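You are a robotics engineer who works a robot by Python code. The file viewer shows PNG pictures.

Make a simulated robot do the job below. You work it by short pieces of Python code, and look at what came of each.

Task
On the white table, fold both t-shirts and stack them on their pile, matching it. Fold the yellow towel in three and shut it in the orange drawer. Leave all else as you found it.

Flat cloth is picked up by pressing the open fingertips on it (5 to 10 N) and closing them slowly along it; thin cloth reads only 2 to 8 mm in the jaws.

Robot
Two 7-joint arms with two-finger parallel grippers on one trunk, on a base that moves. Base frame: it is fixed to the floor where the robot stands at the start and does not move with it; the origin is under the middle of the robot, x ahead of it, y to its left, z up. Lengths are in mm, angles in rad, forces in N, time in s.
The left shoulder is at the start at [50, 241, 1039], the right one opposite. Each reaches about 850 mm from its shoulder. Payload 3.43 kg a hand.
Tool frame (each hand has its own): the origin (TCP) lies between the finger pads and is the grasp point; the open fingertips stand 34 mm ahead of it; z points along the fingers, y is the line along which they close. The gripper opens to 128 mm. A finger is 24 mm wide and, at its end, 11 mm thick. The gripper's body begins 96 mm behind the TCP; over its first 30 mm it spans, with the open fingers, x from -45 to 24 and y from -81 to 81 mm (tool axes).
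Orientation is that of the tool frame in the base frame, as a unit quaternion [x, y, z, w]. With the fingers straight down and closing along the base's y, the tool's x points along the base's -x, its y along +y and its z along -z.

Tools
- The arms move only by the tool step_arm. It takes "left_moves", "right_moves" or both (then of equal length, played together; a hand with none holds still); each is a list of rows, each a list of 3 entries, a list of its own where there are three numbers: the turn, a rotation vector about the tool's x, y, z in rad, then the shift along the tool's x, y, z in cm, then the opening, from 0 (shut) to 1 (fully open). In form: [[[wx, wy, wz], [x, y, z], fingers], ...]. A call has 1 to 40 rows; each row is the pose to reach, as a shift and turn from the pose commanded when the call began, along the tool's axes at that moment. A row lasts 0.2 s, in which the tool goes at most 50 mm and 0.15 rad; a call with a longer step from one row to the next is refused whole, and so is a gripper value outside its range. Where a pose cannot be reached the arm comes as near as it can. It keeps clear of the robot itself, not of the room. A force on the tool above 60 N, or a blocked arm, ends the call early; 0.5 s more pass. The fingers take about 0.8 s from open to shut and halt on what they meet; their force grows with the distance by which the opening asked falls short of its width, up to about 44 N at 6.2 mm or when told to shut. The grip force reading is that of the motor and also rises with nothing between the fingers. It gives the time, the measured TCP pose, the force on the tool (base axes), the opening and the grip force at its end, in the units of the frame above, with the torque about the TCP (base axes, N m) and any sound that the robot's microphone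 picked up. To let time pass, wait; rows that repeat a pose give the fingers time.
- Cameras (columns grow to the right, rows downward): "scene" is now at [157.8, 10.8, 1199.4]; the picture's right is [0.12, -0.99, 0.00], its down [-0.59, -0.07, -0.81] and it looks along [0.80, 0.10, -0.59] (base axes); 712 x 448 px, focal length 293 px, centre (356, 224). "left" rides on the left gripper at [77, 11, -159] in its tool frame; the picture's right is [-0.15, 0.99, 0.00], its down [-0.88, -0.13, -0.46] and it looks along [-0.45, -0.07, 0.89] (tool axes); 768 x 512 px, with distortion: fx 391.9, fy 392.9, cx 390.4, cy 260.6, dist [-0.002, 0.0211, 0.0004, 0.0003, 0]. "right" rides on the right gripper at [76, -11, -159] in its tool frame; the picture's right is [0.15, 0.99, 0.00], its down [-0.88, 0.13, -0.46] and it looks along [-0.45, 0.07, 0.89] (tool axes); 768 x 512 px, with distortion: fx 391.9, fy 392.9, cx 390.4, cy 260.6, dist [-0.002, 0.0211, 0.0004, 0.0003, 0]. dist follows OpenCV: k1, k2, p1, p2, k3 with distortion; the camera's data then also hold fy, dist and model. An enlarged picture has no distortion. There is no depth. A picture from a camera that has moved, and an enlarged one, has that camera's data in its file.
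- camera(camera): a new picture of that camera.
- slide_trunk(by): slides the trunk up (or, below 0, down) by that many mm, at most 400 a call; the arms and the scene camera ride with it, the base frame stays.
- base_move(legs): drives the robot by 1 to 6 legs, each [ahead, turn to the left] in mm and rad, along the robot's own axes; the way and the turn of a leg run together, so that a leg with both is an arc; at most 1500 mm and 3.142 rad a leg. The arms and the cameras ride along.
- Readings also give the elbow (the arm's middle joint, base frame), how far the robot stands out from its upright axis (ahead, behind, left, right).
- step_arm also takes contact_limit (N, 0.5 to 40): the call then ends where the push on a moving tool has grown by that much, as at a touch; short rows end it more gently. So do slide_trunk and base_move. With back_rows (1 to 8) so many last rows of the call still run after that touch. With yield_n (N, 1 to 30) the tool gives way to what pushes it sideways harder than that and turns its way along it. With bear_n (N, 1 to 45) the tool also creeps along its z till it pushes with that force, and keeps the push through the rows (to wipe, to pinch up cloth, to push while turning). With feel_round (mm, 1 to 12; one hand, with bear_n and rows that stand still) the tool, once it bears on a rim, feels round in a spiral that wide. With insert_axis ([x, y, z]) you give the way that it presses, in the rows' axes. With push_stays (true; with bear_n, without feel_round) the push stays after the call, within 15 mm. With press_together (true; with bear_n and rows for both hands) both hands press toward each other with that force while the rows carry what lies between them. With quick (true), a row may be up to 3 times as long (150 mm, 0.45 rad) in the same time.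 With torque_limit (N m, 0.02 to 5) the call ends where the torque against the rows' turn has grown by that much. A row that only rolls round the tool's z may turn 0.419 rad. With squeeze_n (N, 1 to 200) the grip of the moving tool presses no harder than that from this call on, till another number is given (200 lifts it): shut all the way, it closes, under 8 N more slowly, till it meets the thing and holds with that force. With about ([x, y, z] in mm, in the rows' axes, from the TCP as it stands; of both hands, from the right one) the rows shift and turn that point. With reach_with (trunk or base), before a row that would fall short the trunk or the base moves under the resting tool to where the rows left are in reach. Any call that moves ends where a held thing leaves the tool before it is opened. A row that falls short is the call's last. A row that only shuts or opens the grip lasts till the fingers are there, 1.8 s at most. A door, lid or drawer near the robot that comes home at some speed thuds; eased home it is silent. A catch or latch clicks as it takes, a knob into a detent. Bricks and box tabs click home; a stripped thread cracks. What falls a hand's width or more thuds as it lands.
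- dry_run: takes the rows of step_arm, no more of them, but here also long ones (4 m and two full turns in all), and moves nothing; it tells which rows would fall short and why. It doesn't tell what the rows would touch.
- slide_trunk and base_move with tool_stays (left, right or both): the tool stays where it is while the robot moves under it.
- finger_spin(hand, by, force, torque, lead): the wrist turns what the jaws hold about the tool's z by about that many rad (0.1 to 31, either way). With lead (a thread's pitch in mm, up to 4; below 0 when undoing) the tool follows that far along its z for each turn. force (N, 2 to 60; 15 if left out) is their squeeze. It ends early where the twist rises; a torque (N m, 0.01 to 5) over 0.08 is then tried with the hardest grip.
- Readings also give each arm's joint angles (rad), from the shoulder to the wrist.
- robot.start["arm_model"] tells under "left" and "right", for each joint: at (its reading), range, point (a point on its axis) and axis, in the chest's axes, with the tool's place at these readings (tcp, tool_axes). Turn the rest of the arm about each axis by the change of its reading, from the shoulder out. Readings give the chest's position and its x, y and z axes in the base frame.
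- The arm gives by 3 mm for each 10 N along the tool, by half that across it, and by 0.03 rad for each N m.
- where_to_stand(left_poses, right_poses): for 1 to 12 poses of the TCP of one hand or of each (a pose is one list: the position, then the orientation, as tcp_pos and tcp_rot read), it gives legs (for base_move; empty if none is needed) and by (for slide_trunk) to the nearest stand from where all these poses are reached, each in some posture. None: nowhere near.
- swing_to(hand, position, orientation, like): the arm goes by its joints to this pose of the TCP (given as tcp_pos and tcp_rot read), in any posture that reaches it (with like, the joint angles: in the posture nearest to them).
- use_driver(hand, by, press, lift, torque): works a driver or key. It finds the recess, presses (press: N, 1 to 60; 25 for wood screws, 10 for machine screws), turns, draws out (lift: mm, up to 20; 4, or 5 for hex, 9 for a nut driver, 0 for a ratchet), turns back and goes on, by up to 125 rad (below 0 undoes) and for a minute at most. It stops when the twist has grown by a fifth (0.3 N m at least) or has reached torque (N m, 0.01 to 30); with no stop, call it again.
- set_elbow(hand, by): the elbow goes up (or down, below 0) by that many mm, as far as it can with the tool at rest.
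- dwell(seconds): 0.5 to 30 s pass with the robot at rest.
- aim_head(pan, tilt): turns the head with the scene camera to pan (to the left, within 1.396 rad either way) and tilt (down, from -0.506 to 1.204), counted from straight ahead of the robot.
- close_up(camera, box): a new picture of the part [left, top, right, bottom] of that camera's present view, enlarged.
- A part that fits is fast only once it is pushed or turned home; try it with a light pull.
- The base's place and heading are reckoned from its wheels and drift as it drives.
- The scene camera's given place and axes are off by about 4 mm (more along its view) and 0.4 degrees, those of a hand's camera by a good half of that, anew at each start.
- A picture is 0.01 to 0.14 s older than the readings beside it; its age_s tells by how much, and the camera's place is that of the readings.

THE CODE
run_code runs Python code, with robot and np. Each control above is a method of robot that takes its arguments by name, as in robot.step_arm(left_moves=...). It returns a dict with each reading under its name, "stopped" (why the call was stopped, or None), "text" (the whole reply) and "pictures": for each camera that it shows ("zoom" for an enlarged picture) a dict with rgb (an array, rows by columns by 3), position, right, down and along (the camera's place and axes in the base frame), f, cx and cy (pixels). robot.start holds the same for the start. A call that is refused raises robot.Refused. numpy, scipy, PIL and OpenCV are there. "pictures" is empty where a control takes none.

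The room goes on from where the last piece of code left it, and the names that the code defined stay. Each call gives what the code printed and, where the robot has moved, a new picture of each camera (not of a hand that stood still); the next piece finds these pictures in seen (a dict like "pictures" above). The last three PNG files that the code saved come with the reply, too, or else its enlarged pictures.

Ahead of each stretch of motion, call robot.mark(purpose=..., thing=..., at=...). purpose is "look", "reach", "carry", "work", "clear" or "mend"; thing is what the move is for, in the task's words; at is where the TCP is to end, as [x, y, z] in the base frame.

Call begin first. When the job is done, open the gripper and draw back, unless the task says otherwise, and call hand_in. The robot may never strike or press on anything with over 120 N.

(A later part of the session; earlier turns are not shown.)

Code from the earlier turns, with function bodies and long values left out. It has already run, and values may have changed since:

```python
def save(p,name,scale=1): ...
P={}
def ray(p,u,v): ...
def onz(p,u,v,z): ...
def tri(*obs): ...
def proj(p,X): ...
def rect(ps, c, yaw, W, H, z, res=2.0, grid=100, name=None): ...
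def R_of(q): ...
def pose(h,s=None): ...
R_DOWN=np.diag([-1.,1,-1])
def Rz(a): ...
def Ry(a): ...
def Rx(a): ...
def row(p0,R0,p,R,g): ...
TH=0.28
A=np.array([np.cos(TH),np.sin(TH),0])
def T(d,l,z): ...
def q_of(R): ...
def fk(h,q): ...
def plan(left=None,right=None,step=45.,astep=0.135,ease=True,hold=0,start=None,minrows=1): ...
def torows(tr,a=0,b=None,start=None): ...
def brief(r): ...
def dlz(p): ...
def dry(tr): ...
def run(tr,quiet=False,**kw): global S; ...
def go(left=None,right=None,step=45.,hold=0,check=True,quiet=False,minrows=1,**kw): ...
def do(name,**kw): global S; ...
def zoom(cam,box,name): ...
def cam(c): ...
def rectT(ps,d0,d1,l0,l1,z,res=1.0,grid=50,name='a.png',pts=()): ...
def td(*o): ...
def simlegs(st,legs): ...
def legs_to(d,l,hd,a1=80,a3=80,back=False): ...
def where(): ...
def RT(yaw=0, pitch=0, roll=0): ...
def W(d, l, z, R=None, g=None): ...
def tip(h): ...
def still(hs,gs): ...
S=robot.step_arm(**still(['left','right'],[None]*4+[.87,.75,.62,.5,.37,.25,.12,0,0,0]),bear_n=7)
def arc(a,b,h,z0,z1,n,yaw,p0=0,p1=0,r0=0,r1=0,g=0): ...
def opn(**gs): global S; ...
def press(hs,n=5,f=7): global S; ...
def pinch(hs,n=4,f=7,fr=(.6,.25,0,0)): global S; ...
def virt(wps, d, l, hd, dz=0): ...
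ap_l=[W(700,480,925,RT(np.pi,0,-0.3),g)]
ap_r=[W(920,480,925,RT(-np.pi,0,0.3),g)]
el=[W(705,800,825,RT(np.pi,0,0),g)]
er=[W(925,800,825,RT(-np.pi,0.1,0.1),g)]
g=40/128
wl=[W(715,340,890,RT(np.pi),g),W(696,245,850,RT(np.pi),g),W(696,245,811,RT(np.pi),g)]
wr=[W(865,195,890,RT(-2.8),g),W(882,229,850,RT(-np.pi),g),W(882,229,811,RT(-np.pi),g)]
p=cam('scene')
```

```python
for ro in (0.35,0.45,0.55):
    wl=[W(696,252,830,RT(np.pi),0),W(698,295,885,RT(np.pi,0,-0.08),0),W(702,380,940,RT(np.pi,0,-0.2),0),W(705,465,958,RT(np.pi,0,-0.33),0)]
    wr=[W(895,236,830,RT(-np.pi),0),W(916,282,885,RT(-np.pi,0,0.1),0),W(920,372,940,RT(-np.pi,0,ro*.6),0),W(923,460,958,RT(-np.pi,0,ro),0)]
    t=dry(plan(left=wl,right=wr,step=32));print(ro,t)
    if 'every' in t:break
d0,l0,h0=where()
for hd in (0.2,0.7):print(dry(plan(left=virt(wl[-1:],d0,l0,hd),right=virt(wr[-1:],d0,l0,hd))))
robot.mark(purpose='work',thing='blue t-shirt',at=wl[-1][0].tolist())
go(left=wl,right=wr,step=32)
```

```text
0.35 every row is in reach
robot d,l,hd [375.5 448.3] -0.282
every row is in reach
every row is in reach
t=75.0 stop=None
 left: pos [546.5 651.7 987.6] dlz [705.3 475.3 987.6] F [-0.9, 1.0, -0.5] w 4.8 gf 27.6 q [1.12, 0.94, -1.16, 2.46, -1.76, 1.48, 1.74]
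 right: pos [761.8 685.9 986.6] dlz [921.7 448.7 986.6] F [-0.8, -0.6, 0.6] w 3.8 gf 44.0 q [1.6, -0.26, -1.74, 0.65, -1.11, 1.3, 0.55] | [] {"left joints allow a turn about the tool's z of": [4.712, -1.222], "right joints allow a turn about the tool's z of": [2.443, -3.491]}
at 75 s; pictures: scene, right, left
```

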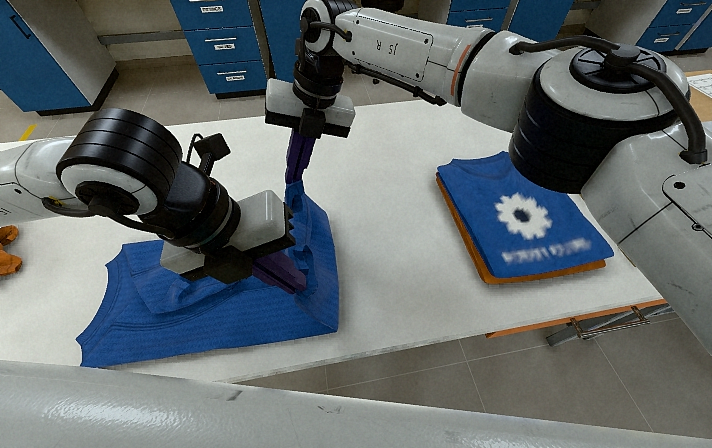

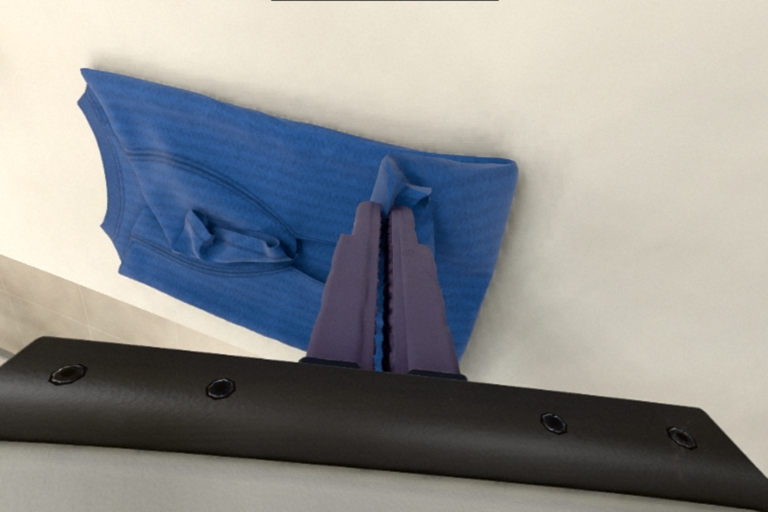

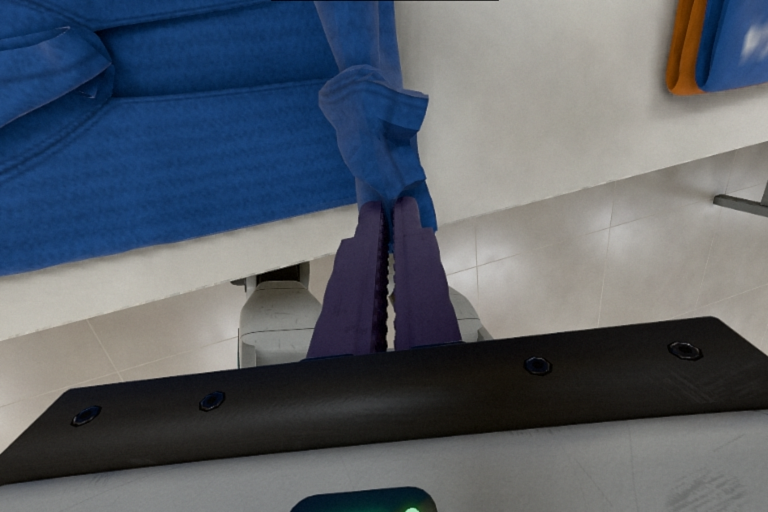

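```python
robot.mark(purpose='work',thing='blue t-shirt',at=S['left_tcp_pos'])
do('base_move',legs=[[0,0.97]],tool_stays='both');where();print(tip('left'),tip('right'))
p=cam('scene'); rectT([p],550,1250,100,1000,808,1.0,name='a.png')
```

```text
t=83.8 stop=None
 left: pos [546.2 652.2 987.6] dlz [705.2 475.9 987.6] F [-2.4, -0.9, -0.2] w 4.8 gf 27.1 q [1.3, -0.19, -1.38, 1.57, -1.68, 1.53, 1.04]
 right: pos [762.4 685.6 986.2] dlz [922.2 448.2 986.2] F [-1.2, 1.3, -0.2] w 3.8 gf 43.3 q [1.93, 1.44, -2.02, 2.0, -1.43, 1.15, 1.19] | [] {}
 base [236.6, 535.9, 0.964] chest [236.9, 534.6, 1224.1] out [480.0, 280.0, 300.0, 610.0] head [0.101, 0.949]
robot d,l,hd [375.5 449.6] 0.684
[705.2 465.1 955.3] [922.  459.8 954.2]
at 84 s; pictures: scene, a.png
```

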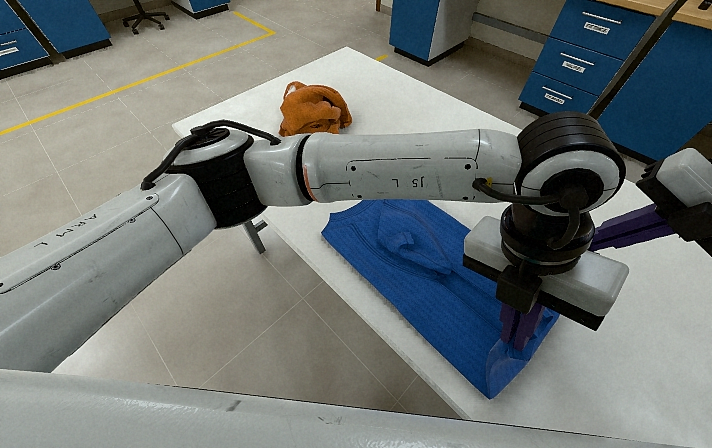

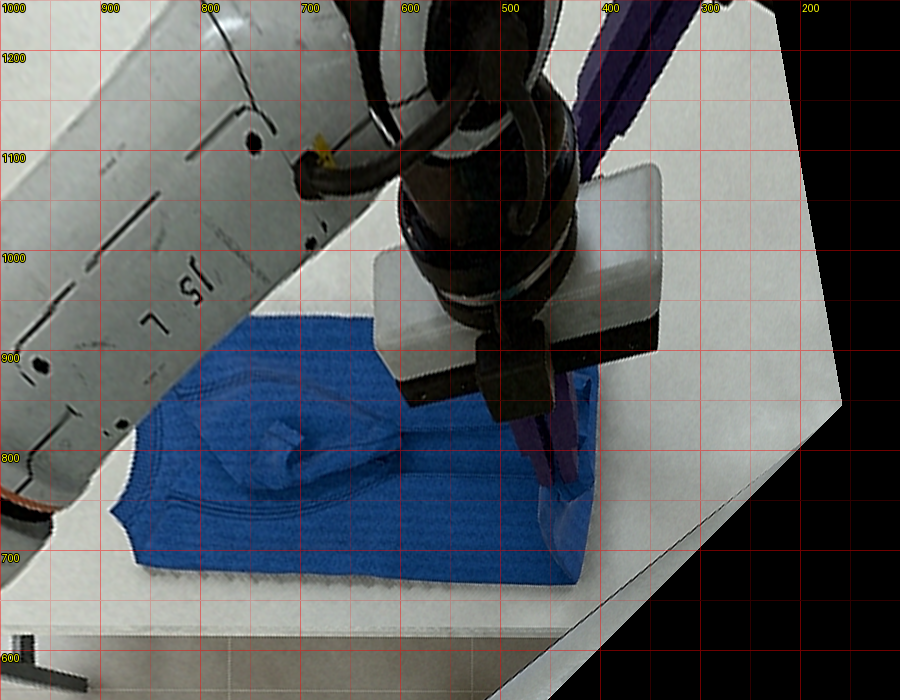

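```python
for ro in (-0.1,0.0,0.1,0.2):
    wl=[W(704,580,955,RT(np.pi,0,-0.35),0),W(702,700,915,RT(np.pi,0,-0.4),0),W(701,780,865,RT(np.pi,0,-0.5),0),W(701,808,832,RT(np.pi,0,-0.55),0)]
    wr=[W(921,575,955,RT(-np.pi,0,0.25),0),W(920,695,915,RT(-np.pi,0.05,0.15),0),W(918,775,865,RT(-np.pi,0.1,ro),0),W(918,802,832,RT(-np.pi,0.15,ro),0)]
    t=dry(plan(left=wl,right=wr,step=32));print(ro,t)
    if 'every' in t:break
robot.mark(purpose='work',thing='blue t-shirt',at=wl[-1][0].tolist())
go(left=wl,right=wr,step=32)
p=cam('scene'); rectT([p],550,1100,400,1000,815,0.7,name='a.png')
```

```text
-0.1 right hand would fall short: row 13, 14 (row 13: the arm is stretched; short by 27.0 mm and 0.035 rad; no clear posture reaches the last pose from here; it does with the base 100.0 mm ahead and 0.0 to the left; it does with the tool turned by [0.489, 0.157, 0.07] rad about the base axes; with reach_with the robot looks for a place from which the rows are in reach)
0.0 every row is in reach
t=91.0 stop=None
 left: pos [445.3 987.5 860.5] dlz [700.9 826.  860.5] F [-1.9, -0.7, -0.7] w 4.6 gf 27.0 q [1.1, 0.39, -1.24, 1.06, -1.47, 1.53, -0.11]
 right: pos [ 655.2 1023.1  864.8] dlz [912.4 802.2 864.8] F [-0.4, -0.1, 1.4] w 3.8 gf 44.7 q [1.42, -0.19, -1.99, 0.31, -1.39, 1.25, 1.22] | [] {"left joints allow a turn about the tool's z of": [2.793, -3.142], "right joints allow a turn about the tool's z of": [1.745, -4.189]}
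at 91 s; pictures: scene, right, left, a.png
```

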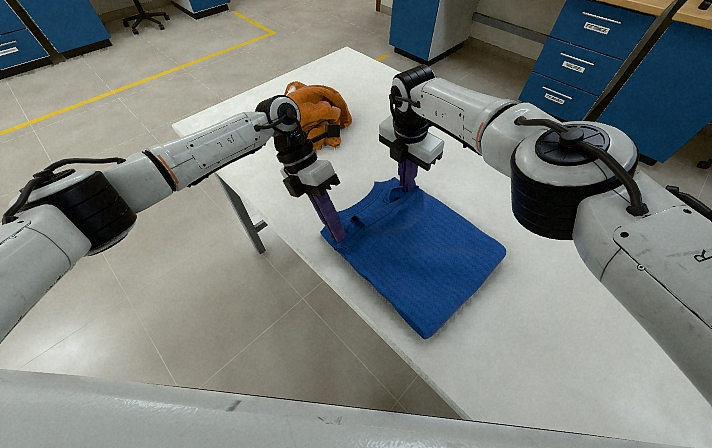

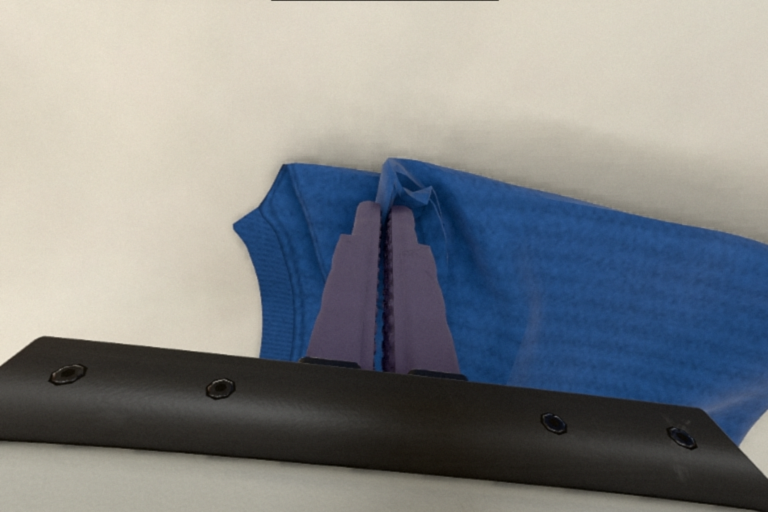

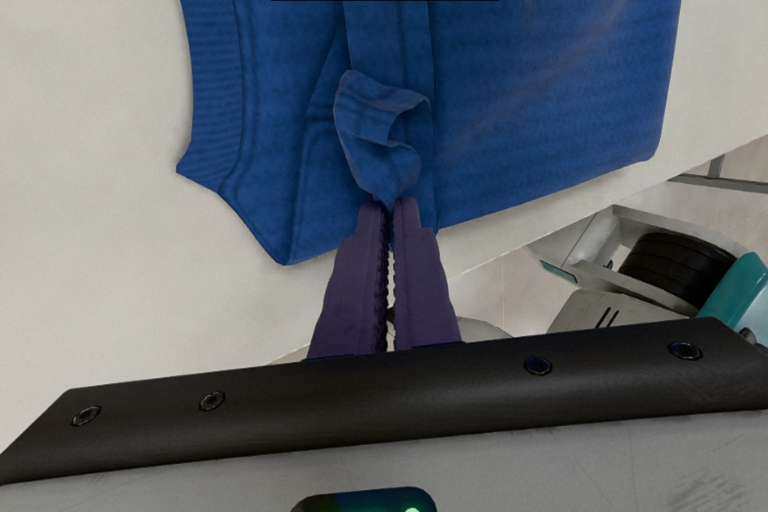

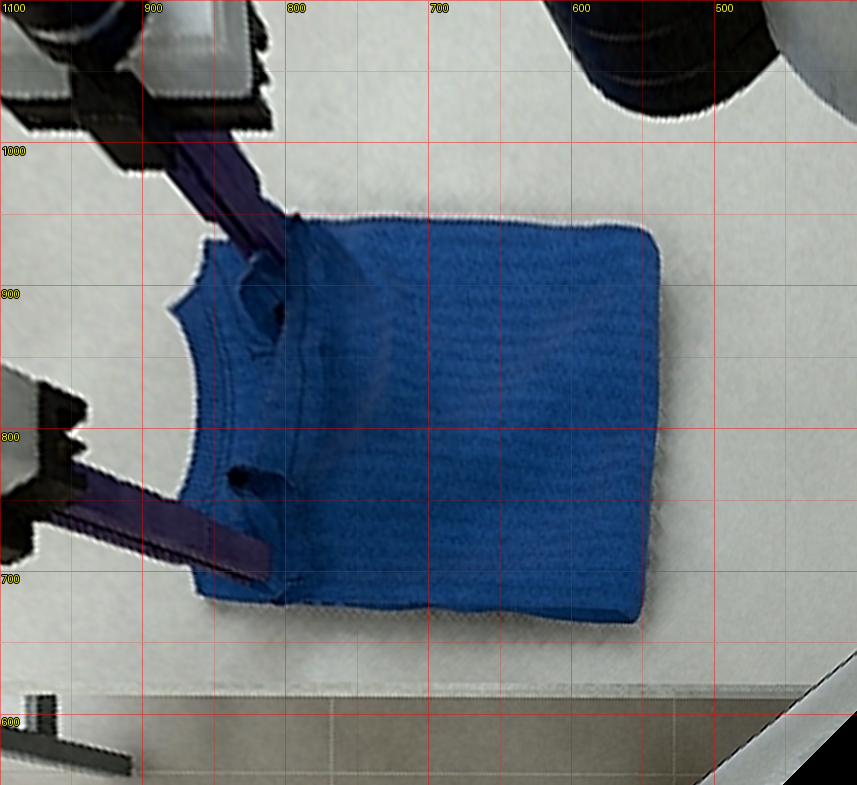

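```python
robot.mark(purpose='clear',thing='blue t-shirt',at=T(720,800,950).tolist())
wl=[W(701,835,833,RT(np.pi,0,-0.3),.3),W(701,860,845,RT(np.pi,0,-0.15),.3),W(705,840,890,RT(np.pi,0,-0.1),.3),W(715,760,920,RT(np.pi,0,-0.1),.3)]
wr=[W(918,828,833,RT(-np.pi,0.15,0.13),.3),W(918,853,845,RT(-np.pi,0.15,0.25),.3),W(918,830,890,RT(-np.pi,0.13,0.25),.3),W(925,700,920,RT(-np.pi,0.05,0.2),.3)]
t=dry(plan(left=wl,right=wr,step=32));print(t)
if 'every' in t:
    opn(left=.3,right=.3)
    go(left=wl,right=wr,step=32)
    p=cam('scene'); rectT([p],550,1100,400,1000,815,0.7,name='a.png')
```

```text
every row is in reach
t=95.0 stop=None
 left: pos [476.3 931.2 954.2] dlz [715.1 763.3 954.2] F [-1.4, -2.3, -0.9] w 38.6 gf 0.1 q [1.33, 0.3, -1.35, 1.52, -1.72, 1.65, 0.5]
 right: pos [695.7 921.7 953.7] dlz [923.3 693.5 953.7] F [0.0, 2.4, 0.3] w 38.9 gf 0.0 q [1.76, 0.51, -2.0, 1.38, -1.37, 1.08, 1.5] | [] {"left joints allow a turn about the tool's z of": [3.491, -2.618], "right joints allow a turn about the tool's z of": [1.571, -4.538]}
at 95 s; pictures: scene, right, left, a.png
```

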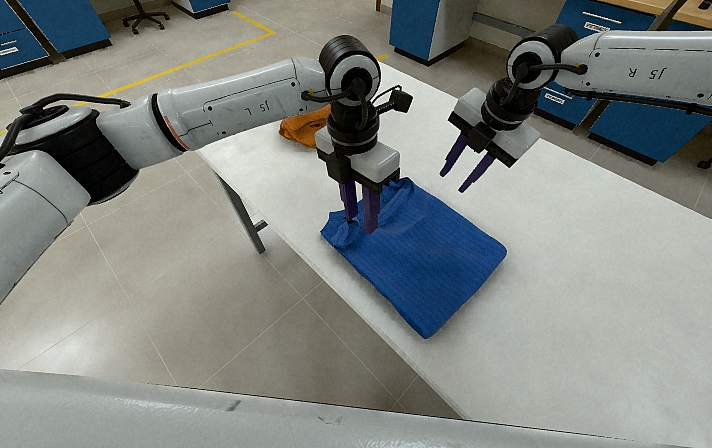

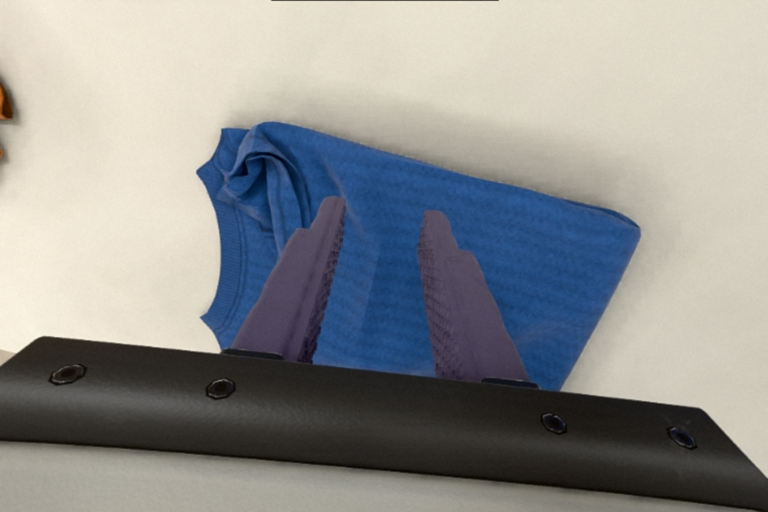

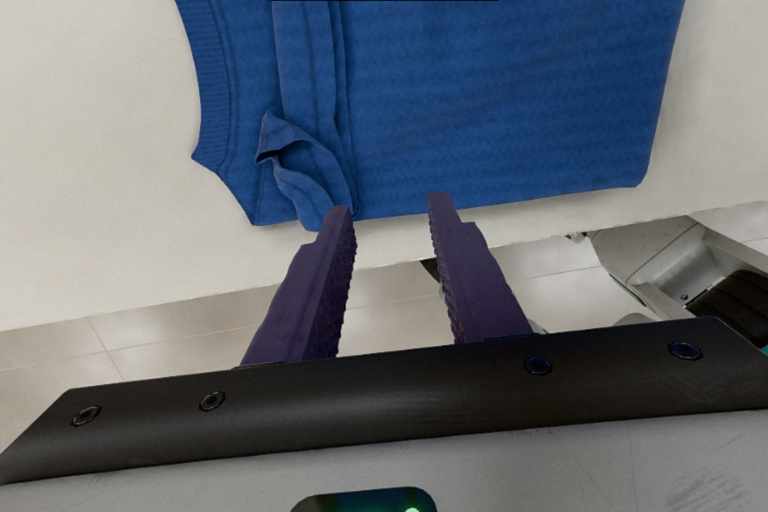

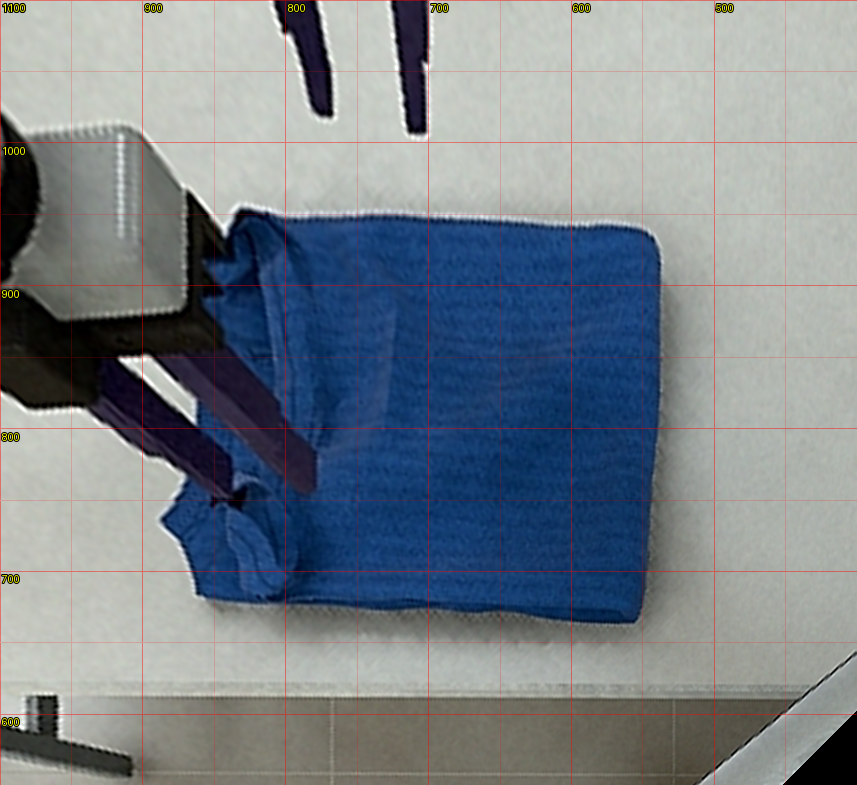

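```python
P['s8']=seen['scene']; zA=zoom('scene',[390,210,530,350],'b.png')
robot.mark(purpose='reach',thing='blue t-shirt',at=T(910,560,850).tolist())
do('base_move',legs=[[0,-0.66]]);where();print(tip('left'),tip('right'))
p=cam('scene'); rectT([p],550,1100,400,1000,815,0.7,name='a.png')
```

```text
t=97.2 stop=None
 left: pos [667.9 705.6 953.9] dlz [836.9 493.5 953.9] F [-0.9, -0.7, -0.1] w 38.6 gf 0.1 q [1.33, 0.3, -1.35, 1.51, -1.71, 1.65, 0.5]
 right: pos [835.7 564.9 953.5] dlz [959.3 311.9 953.5] F [0.9, 0.1, 0.3] w 38.9 gf 0.0 q [1.76, 0.51, -2.0, 1.38, -1.37, 1.08, 1.5] | [] {}
 base [237.6, 535.9, 0.313] chest [236.9, 535.0, 1222.5] out [640.0, 280.0, 380.0, 450.0] head [0.101, 0.949]
robot d,l,hd [376.4 449.4] 0.033
[834.7 490.8 920.1] [964.5 316.2 920.2]
at 97 s; pictures: scene, right, left, b.png, a.png
```

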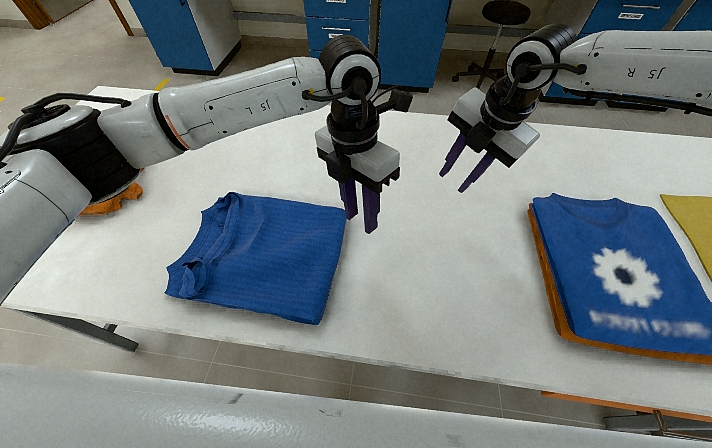

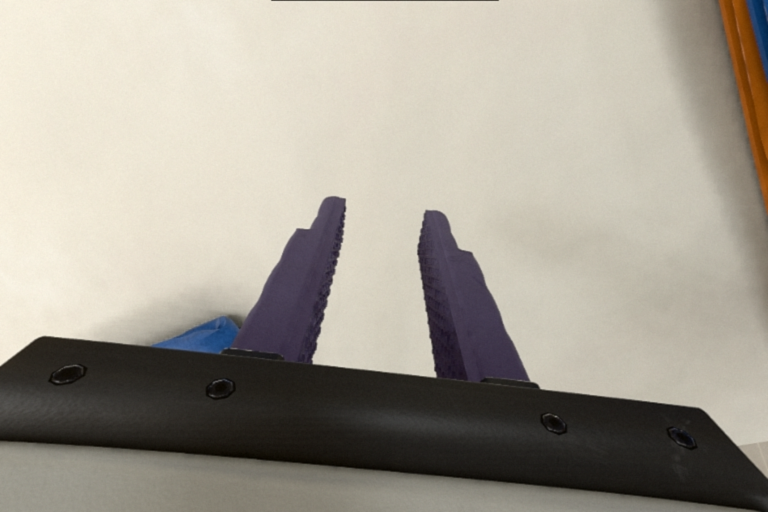

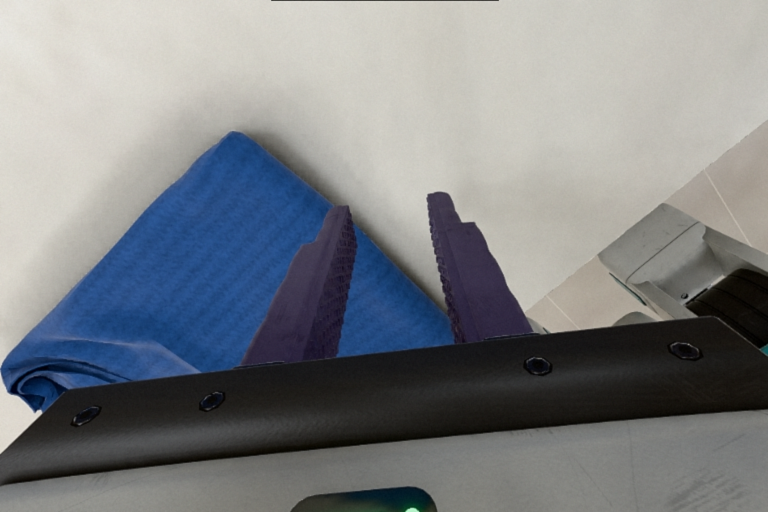

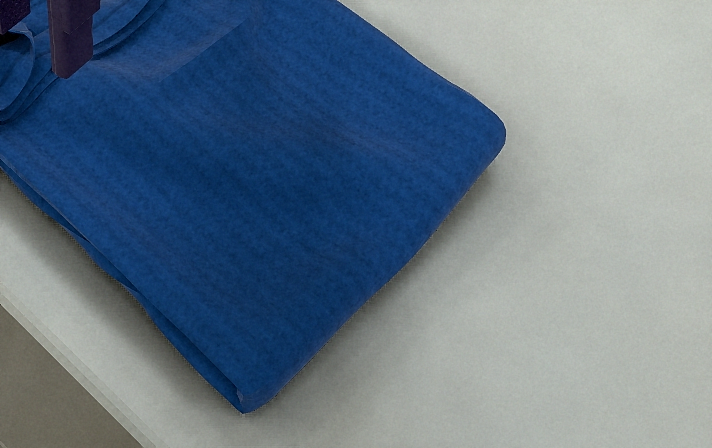

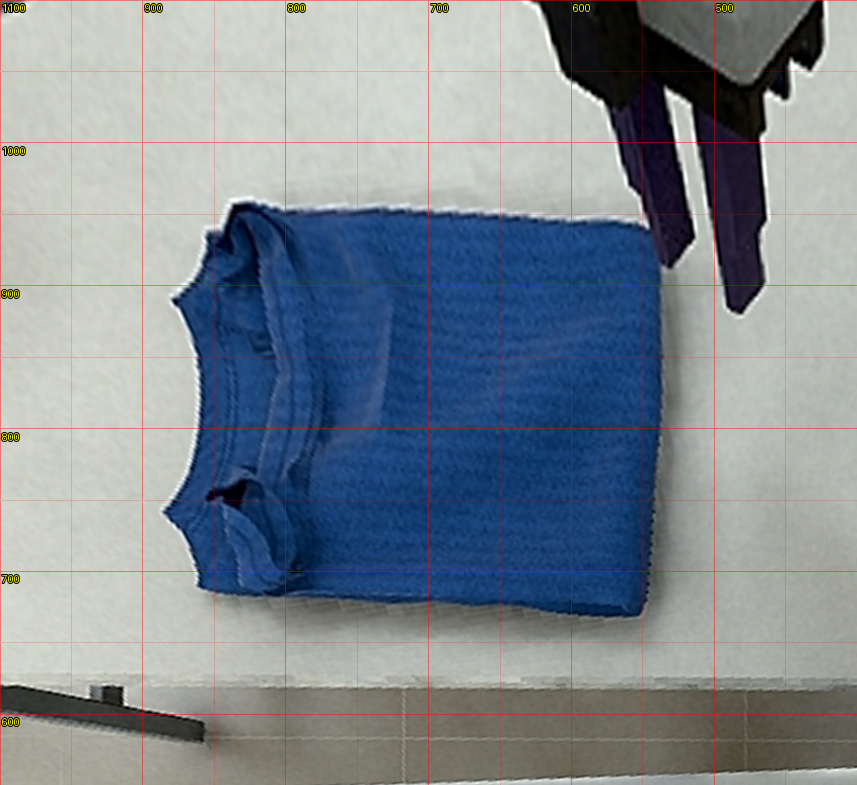

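```python
g=47/128
wl=[W(890,530,900,RT(2.9,0,0.1),g),W(907,553,860,RT(np.pi,0,0.2),g),W(907,555,818,RT(np.pi,0,0.2),g)]
wr=[W(750,370,900,RT(-3.4,0,0.2),g),W(700,545,865,RT(-np.pi,0,0.2),g),W(700,564,818,RT(-np.pi,0,0.2),g)]
wr[1]=W(700,556,865,RT(-np.pi,0,0.2),g)
go(left=wl,right=wr)
```

```text
t=100.5 stop=None
 left: pos [720.3 776.6 850.8] dlz [906.9 547.3 850.8] F [-1.7, -1.7, 0.0] w 47.7 gf 0.0 q [1.26, 0.14, -1.53, 1.07, -1.96, 1.58, 0.93]
 right: pos [518.4 728.6 850.9] dlz [699.6 557.  850.9] F [-0.7, 0.5, 2.4] w 46.8 gf 0.1 q [1.57, -0.02, -2.03, 1.72, -1.7, 0.93, 1.83] | [] {"left joints allow a turn about the tool's z of": [3.84, -2.269], "right joints allow a turn about the tool's z of": [1.222, -4.712]}
at 101 s; pictures: scene, right, left
```

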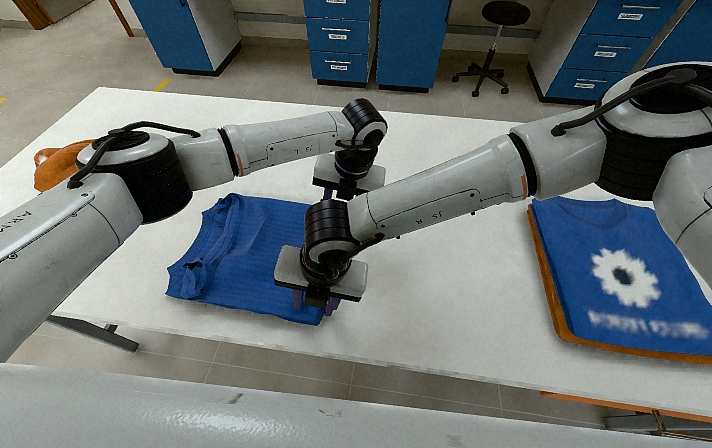

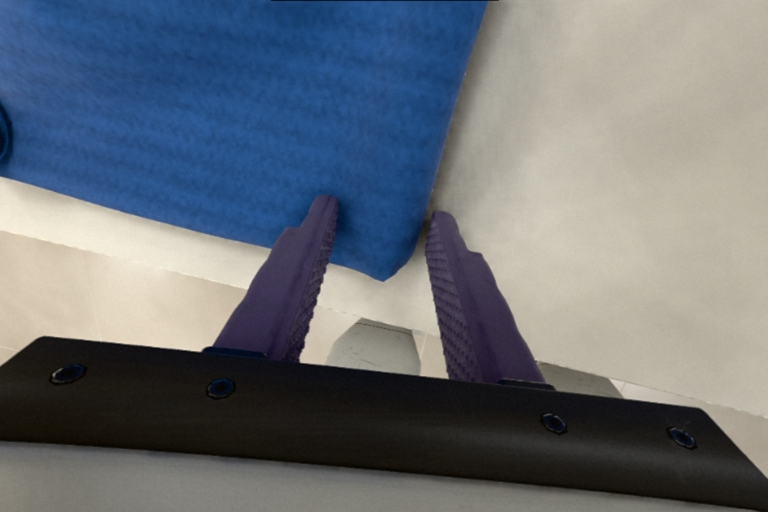

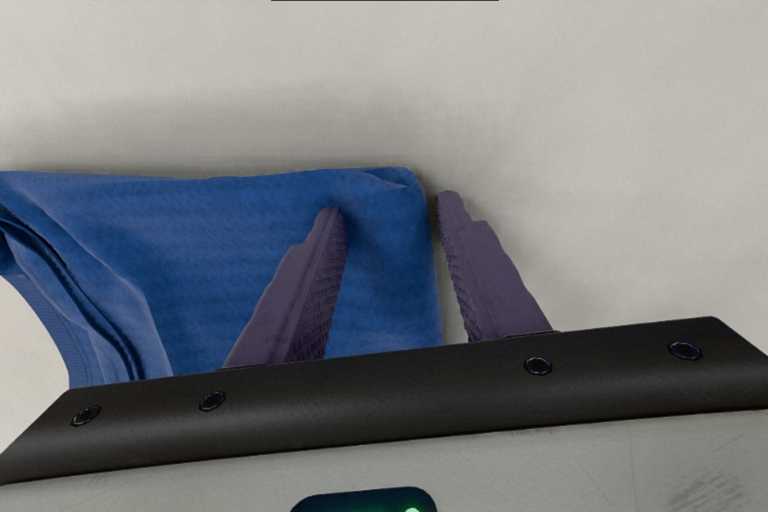

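```python
robot.mark(purpose='reach',thing='blue t-shirt',at=T(907,550,840).tolist())
pinch(['left','right'],n=8)
```

```text
t=104.7 stop=stopped in row 10 (right hand): the held thing left the tool; the commanded pose is now the measured one
 left: pos [720.5 779.1 842.5] dlz [907.7 549.6 842.5] F [-5.0, -0.4, 4.7] w 13.0 gf 8.7 q [1.25, 0.13, -1.54, 1.06, -1.97, 1.56, 0.92]
 right: pos [517.7 730.7 843.8] dlz [699.5 559.2 843.8] F [-0.7, -1.1, 4.0] w 10.5 gf 5.9 q [1.55, -0.03, -2.04, 1.71, -1.72, 0.92, 1.83] | [] {'left_mean force': [-2.21, -0.44, 5.02], 'right_mean force': [-0.27, 0.15, 3.11], "left joints allow a turn about the tool's z of": [3.84, -2.269], "right joints allow a turn about the tool's z of": [1.222, -4.712], 'stopped in row 10 (right hand)': 'the held thing left the tool; the commanded pose is now the measured one'}
[array([907.9, 556.5, 809.2]), array([699.5, 565.9, 810.5])]
at 105 s; pictures: scene, right, left
```

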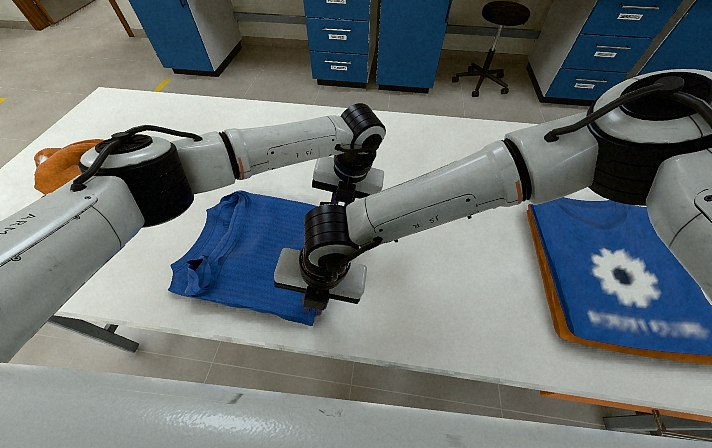

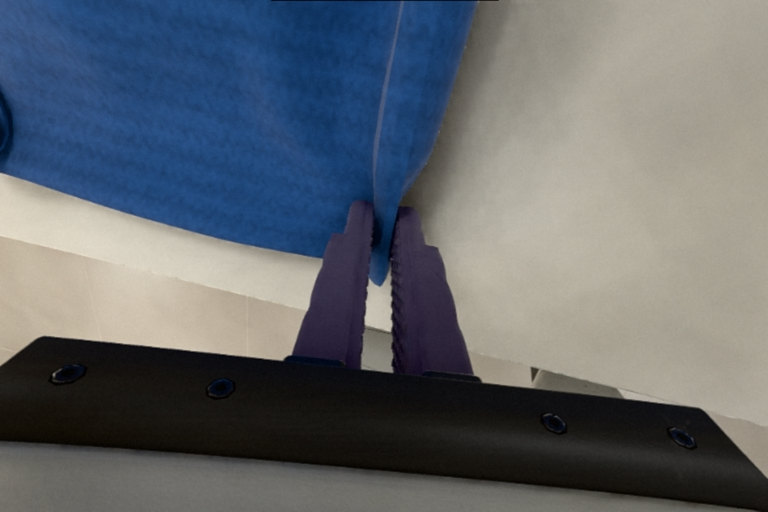

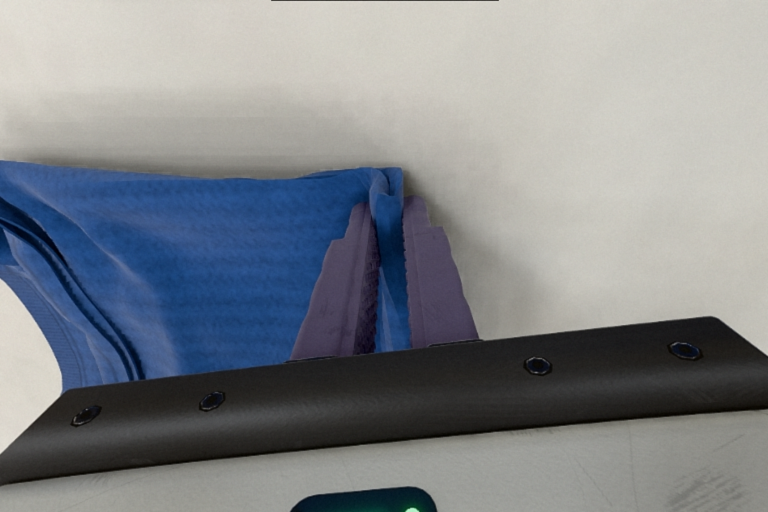

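```python
S=robot.step_arm(left_moves=[[[0,0,0],[0,0,0],0]]*2,right_moves=[[[0,0,0],[0,0,0],0]]*2);brief(S)
```

```text
t=107.2 stop=None
 left: pos [720.1 780.7 845.1] dlz [907.8 551.3 845.1] F [-1.4, 3.1, 10.1] w 7.8 gf 44.4 q [1.25, 0.14, -1.54, 1.06, -1.97, 1.57, 0.92]
 right: pos [516.6 731.5 844.7] dlz [698.6 560.2 844.7] F [-1.0, 0.4, 6.5] w 6.9 gf 36.0 q [1.55, -0.03, -2.04, 1.71, -1.73, 0.91, 1.84] | [] {'left_mean force': [-2.8, 1.69, 8.27], 'right_mean force': [-0.7, -0.26, 5.65], "left joints allow a turn about the tool's z of": [3.84, -2.269], "right joints allow a turn about the tool's z of": [1.222, -4.712]}
at 107 s; pictures: scene, right, left
```

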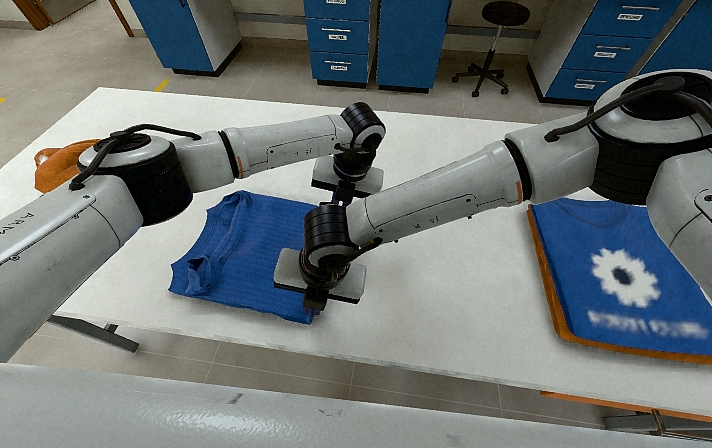

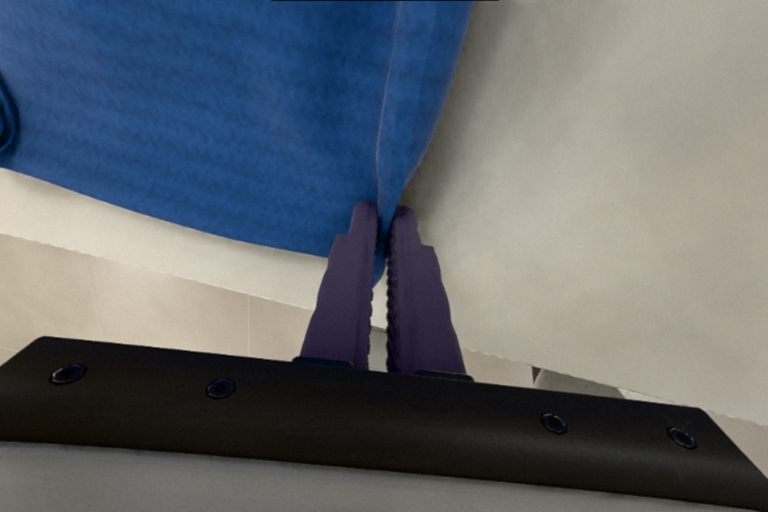

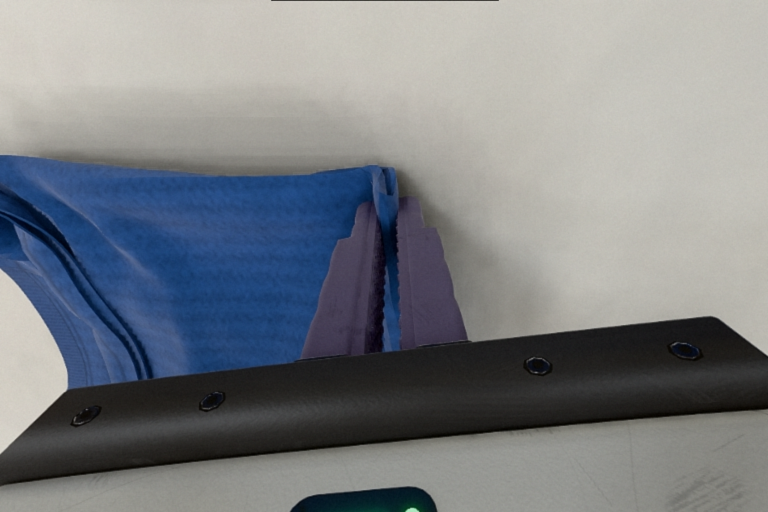

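```python
def pair(d,l,z,psi,phi,half=105,g=0,yl=np.pi,yr=np.pi,dz=0):
    u=np.array([np.cos(psi),np.sin(psi)])*half
    Rl=Rz(TH+psi)@Rx(phi)@Rz(yl)@R_DOWN;Rr=Rz(TH+psi)@Rx(phi)@Rz(yr)@R_DOWN
    return W(d+u[0],l+u[1],z+dz,Rl,g),W(d-u[0],l-u[1],z-dz,Rr,g)
def pairs(L,**k):
    o=[pair(*x,**k) for x in L]; return dict(left=[a for a,b in o],right=[b for a,b in o])
w=pairs([(803,568,850,0,0.2),(805,600,980,0,0.3),(815,600,1110,0.1,0.3),(825,560,1180,0.4,0.15),(835,500,1200,1.0,-0.15),(835,455,1200,np.pi/2+0.03,-0.45)])
t=dry(plan(**w,step=30));print(t)
if 'every' in t:
    robot.mark(purpose='carry',thing='blue t-shirt',at=w['left'][-1][0].tolist())
    go(**w,step=30)
```

```text
every row is in reach
t=113.2 stop=None
 left: pos [ 631.8  766.5 1225.6] dlz [ 819.   562.  1225.6] F [-1.8, -3.1, -1.0] w 6.9 gf 44.0 q [2.42, 0.53, -1.84, 1.89, -1.25, 1.41, 2.86]
 right: pos [ 695.7  564.6 1228.8] dlz [ 824.6  350.4 1228.8] F [-1.2, 1.7, 0.2] w 6.3 gf 34.4 q [2.16, 0.59, -1.51, 1.9, -1.42, 1.67, -0.24] | [] {"left joints allow a turn about the tool's z of": [5.934, -0.175], "right joints allow a turn about the tool's z of": [3.316, -2.793]}
at 113 s; pictures: scene, right, left
```

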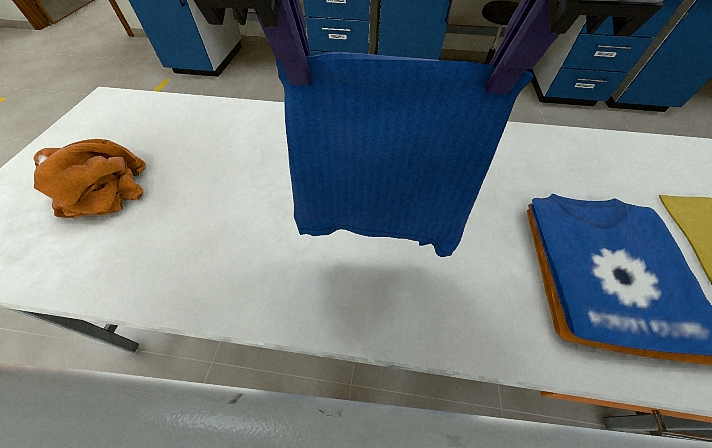

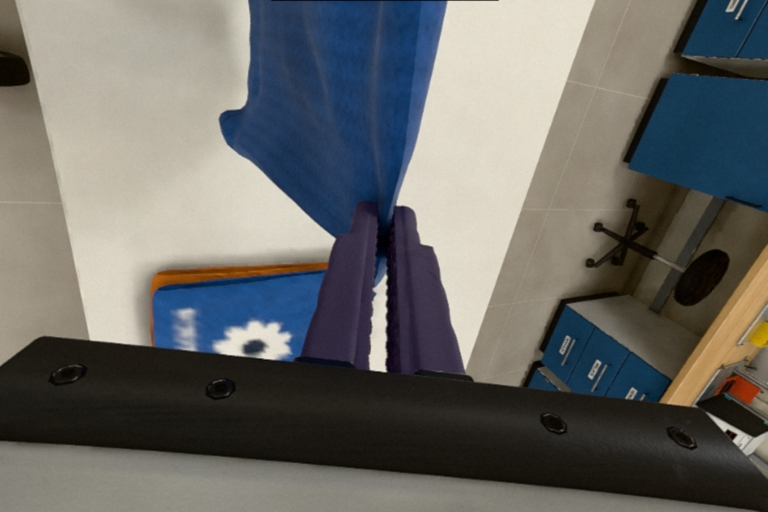

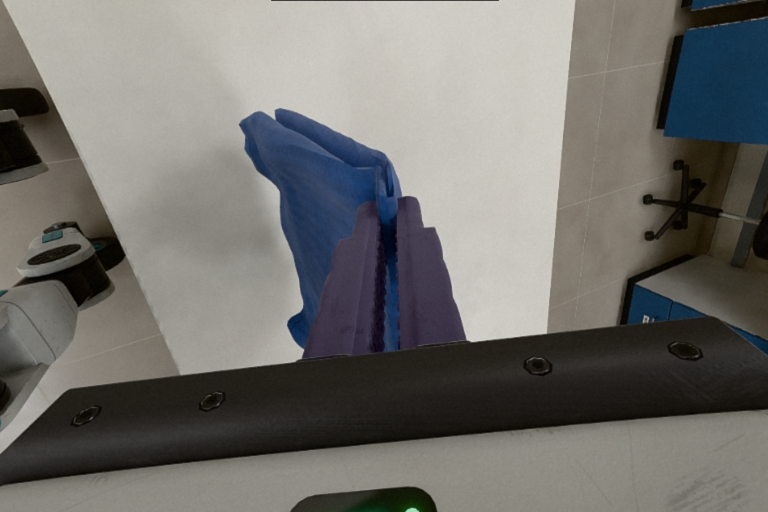

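```python
def ond(p,u,v,d):
    o,r=ray(p,u,v); return dlz(o+r*(d-o@A)/(r@A))
p=seen['scene']
print(ond(p,298,235,835),ond(p,450,255,835),ond(p,360,232,835))
td((p,298,235),(seen['left'],240,124)); td((p,450,255),(seen['right'],222,122))
rectT([p],600,1150,-250,250,828,0.7,name='a.png')
hp=np.pi/2
lay=[(1060,-30,1200,hp,-0.9),(1040,-30,1140,hp,-0.9),(900,-30,990,hp,-0.75),(770,-30,880,hp,-0.65),(725,-30,845,hp,-0.6)]
for dr in (260,300,340):
    w=pairs(lay); print(dr,dry(plan(left=virt(w['left'],dr,-30,0),right=virt(w['right'],dr,-30,0))))
```

```text
[835.  625.3 850.4] [835.  311.8 841. ] [835.  495.8 887.4]
[795.7 601.5 916.9] [3.0, 3.0]
[780.9 341.3 930.1] [3.8, 3.8]
260 every row is in reach
300 every row is in reach
340 left hand would fall short: row 28, 29 (row 28: joint 5, 7 at its end (1 is at the shoulder); short by 28.0 mm and 0.017 rad; another posture of the arm reaches the last pose; with reach_with the robot looks for a place from which the rows are in reach)
at 117 s; pictures: scene, a.png
```

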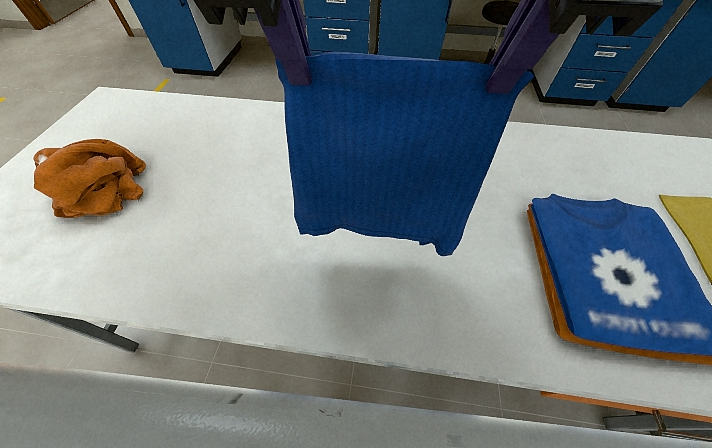

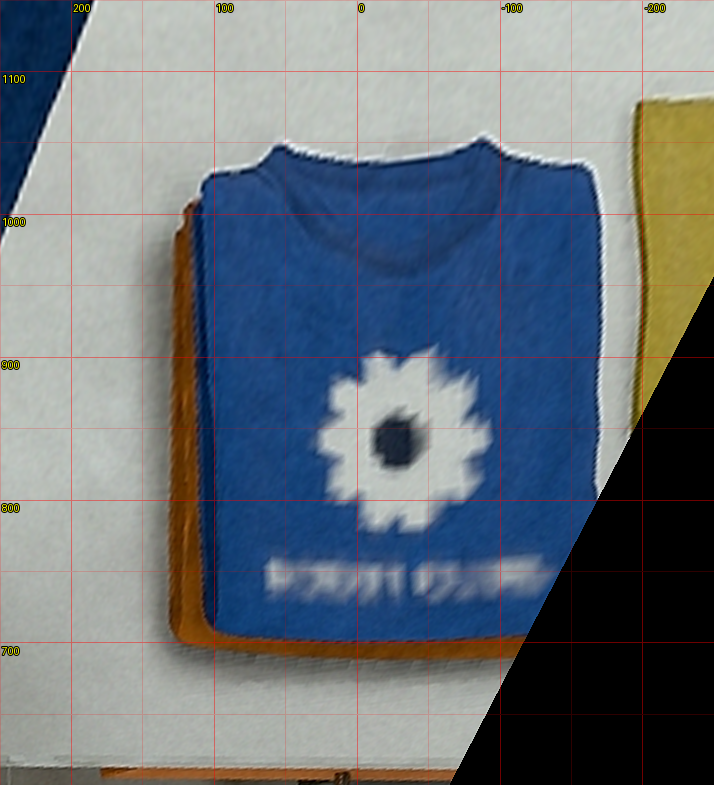

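```python
L=legs_to(305,-28,0,a1=-50,a3=-40,back=True)
robot.mark(purpose='carry',thing='blue t-shirt',at=T(764,77,1225).tolist())
do('base_move',legs=L);where();print(tip('left'),tip('right'))
p=cam('scene'); rectT([p],550,1200,-550,300,828,0.9,name='a.png')
```

```text
legs [[-50.0, 1.506], [-420.2, 0.0], [-40.0, -1.539]] res [-0.  0.] max d 376.4181286432913
t=127.0 stop=None
 left: pos [ 718.   281.9 1226. ] dlz [ 767.9   72.5 1226. ] F [-2.4, -2.2, -1.9] w 6.9 gf 43.9 q [2.42, 0.53, -1.84, 1.88, -1.25, 1.41, 2.86]
 right: pos [ 778.1   79.1 1228.9] dlz [ 769.7 -139.  1228.9] F [0.6, 1.5, -1.2] w 6.3 gf 34.3 q [2.16, 0.59, -1.51, 1.9, -1.42, 1.67, -0.24] | [] {}
 base [315.8, 53.8, 0.292] chest [319.2, 57.0, 1225.0] out [480.0, 280.0, 440.0, 450.0] head [0.101, 0.949]
robot d,l,hd [318.4 -35.6] 0.012
[ 782.6   72.5 1195.3] [ 784.4 -139.  1198.3]
at 127 s; pictures: scene, right, left, a.png
```

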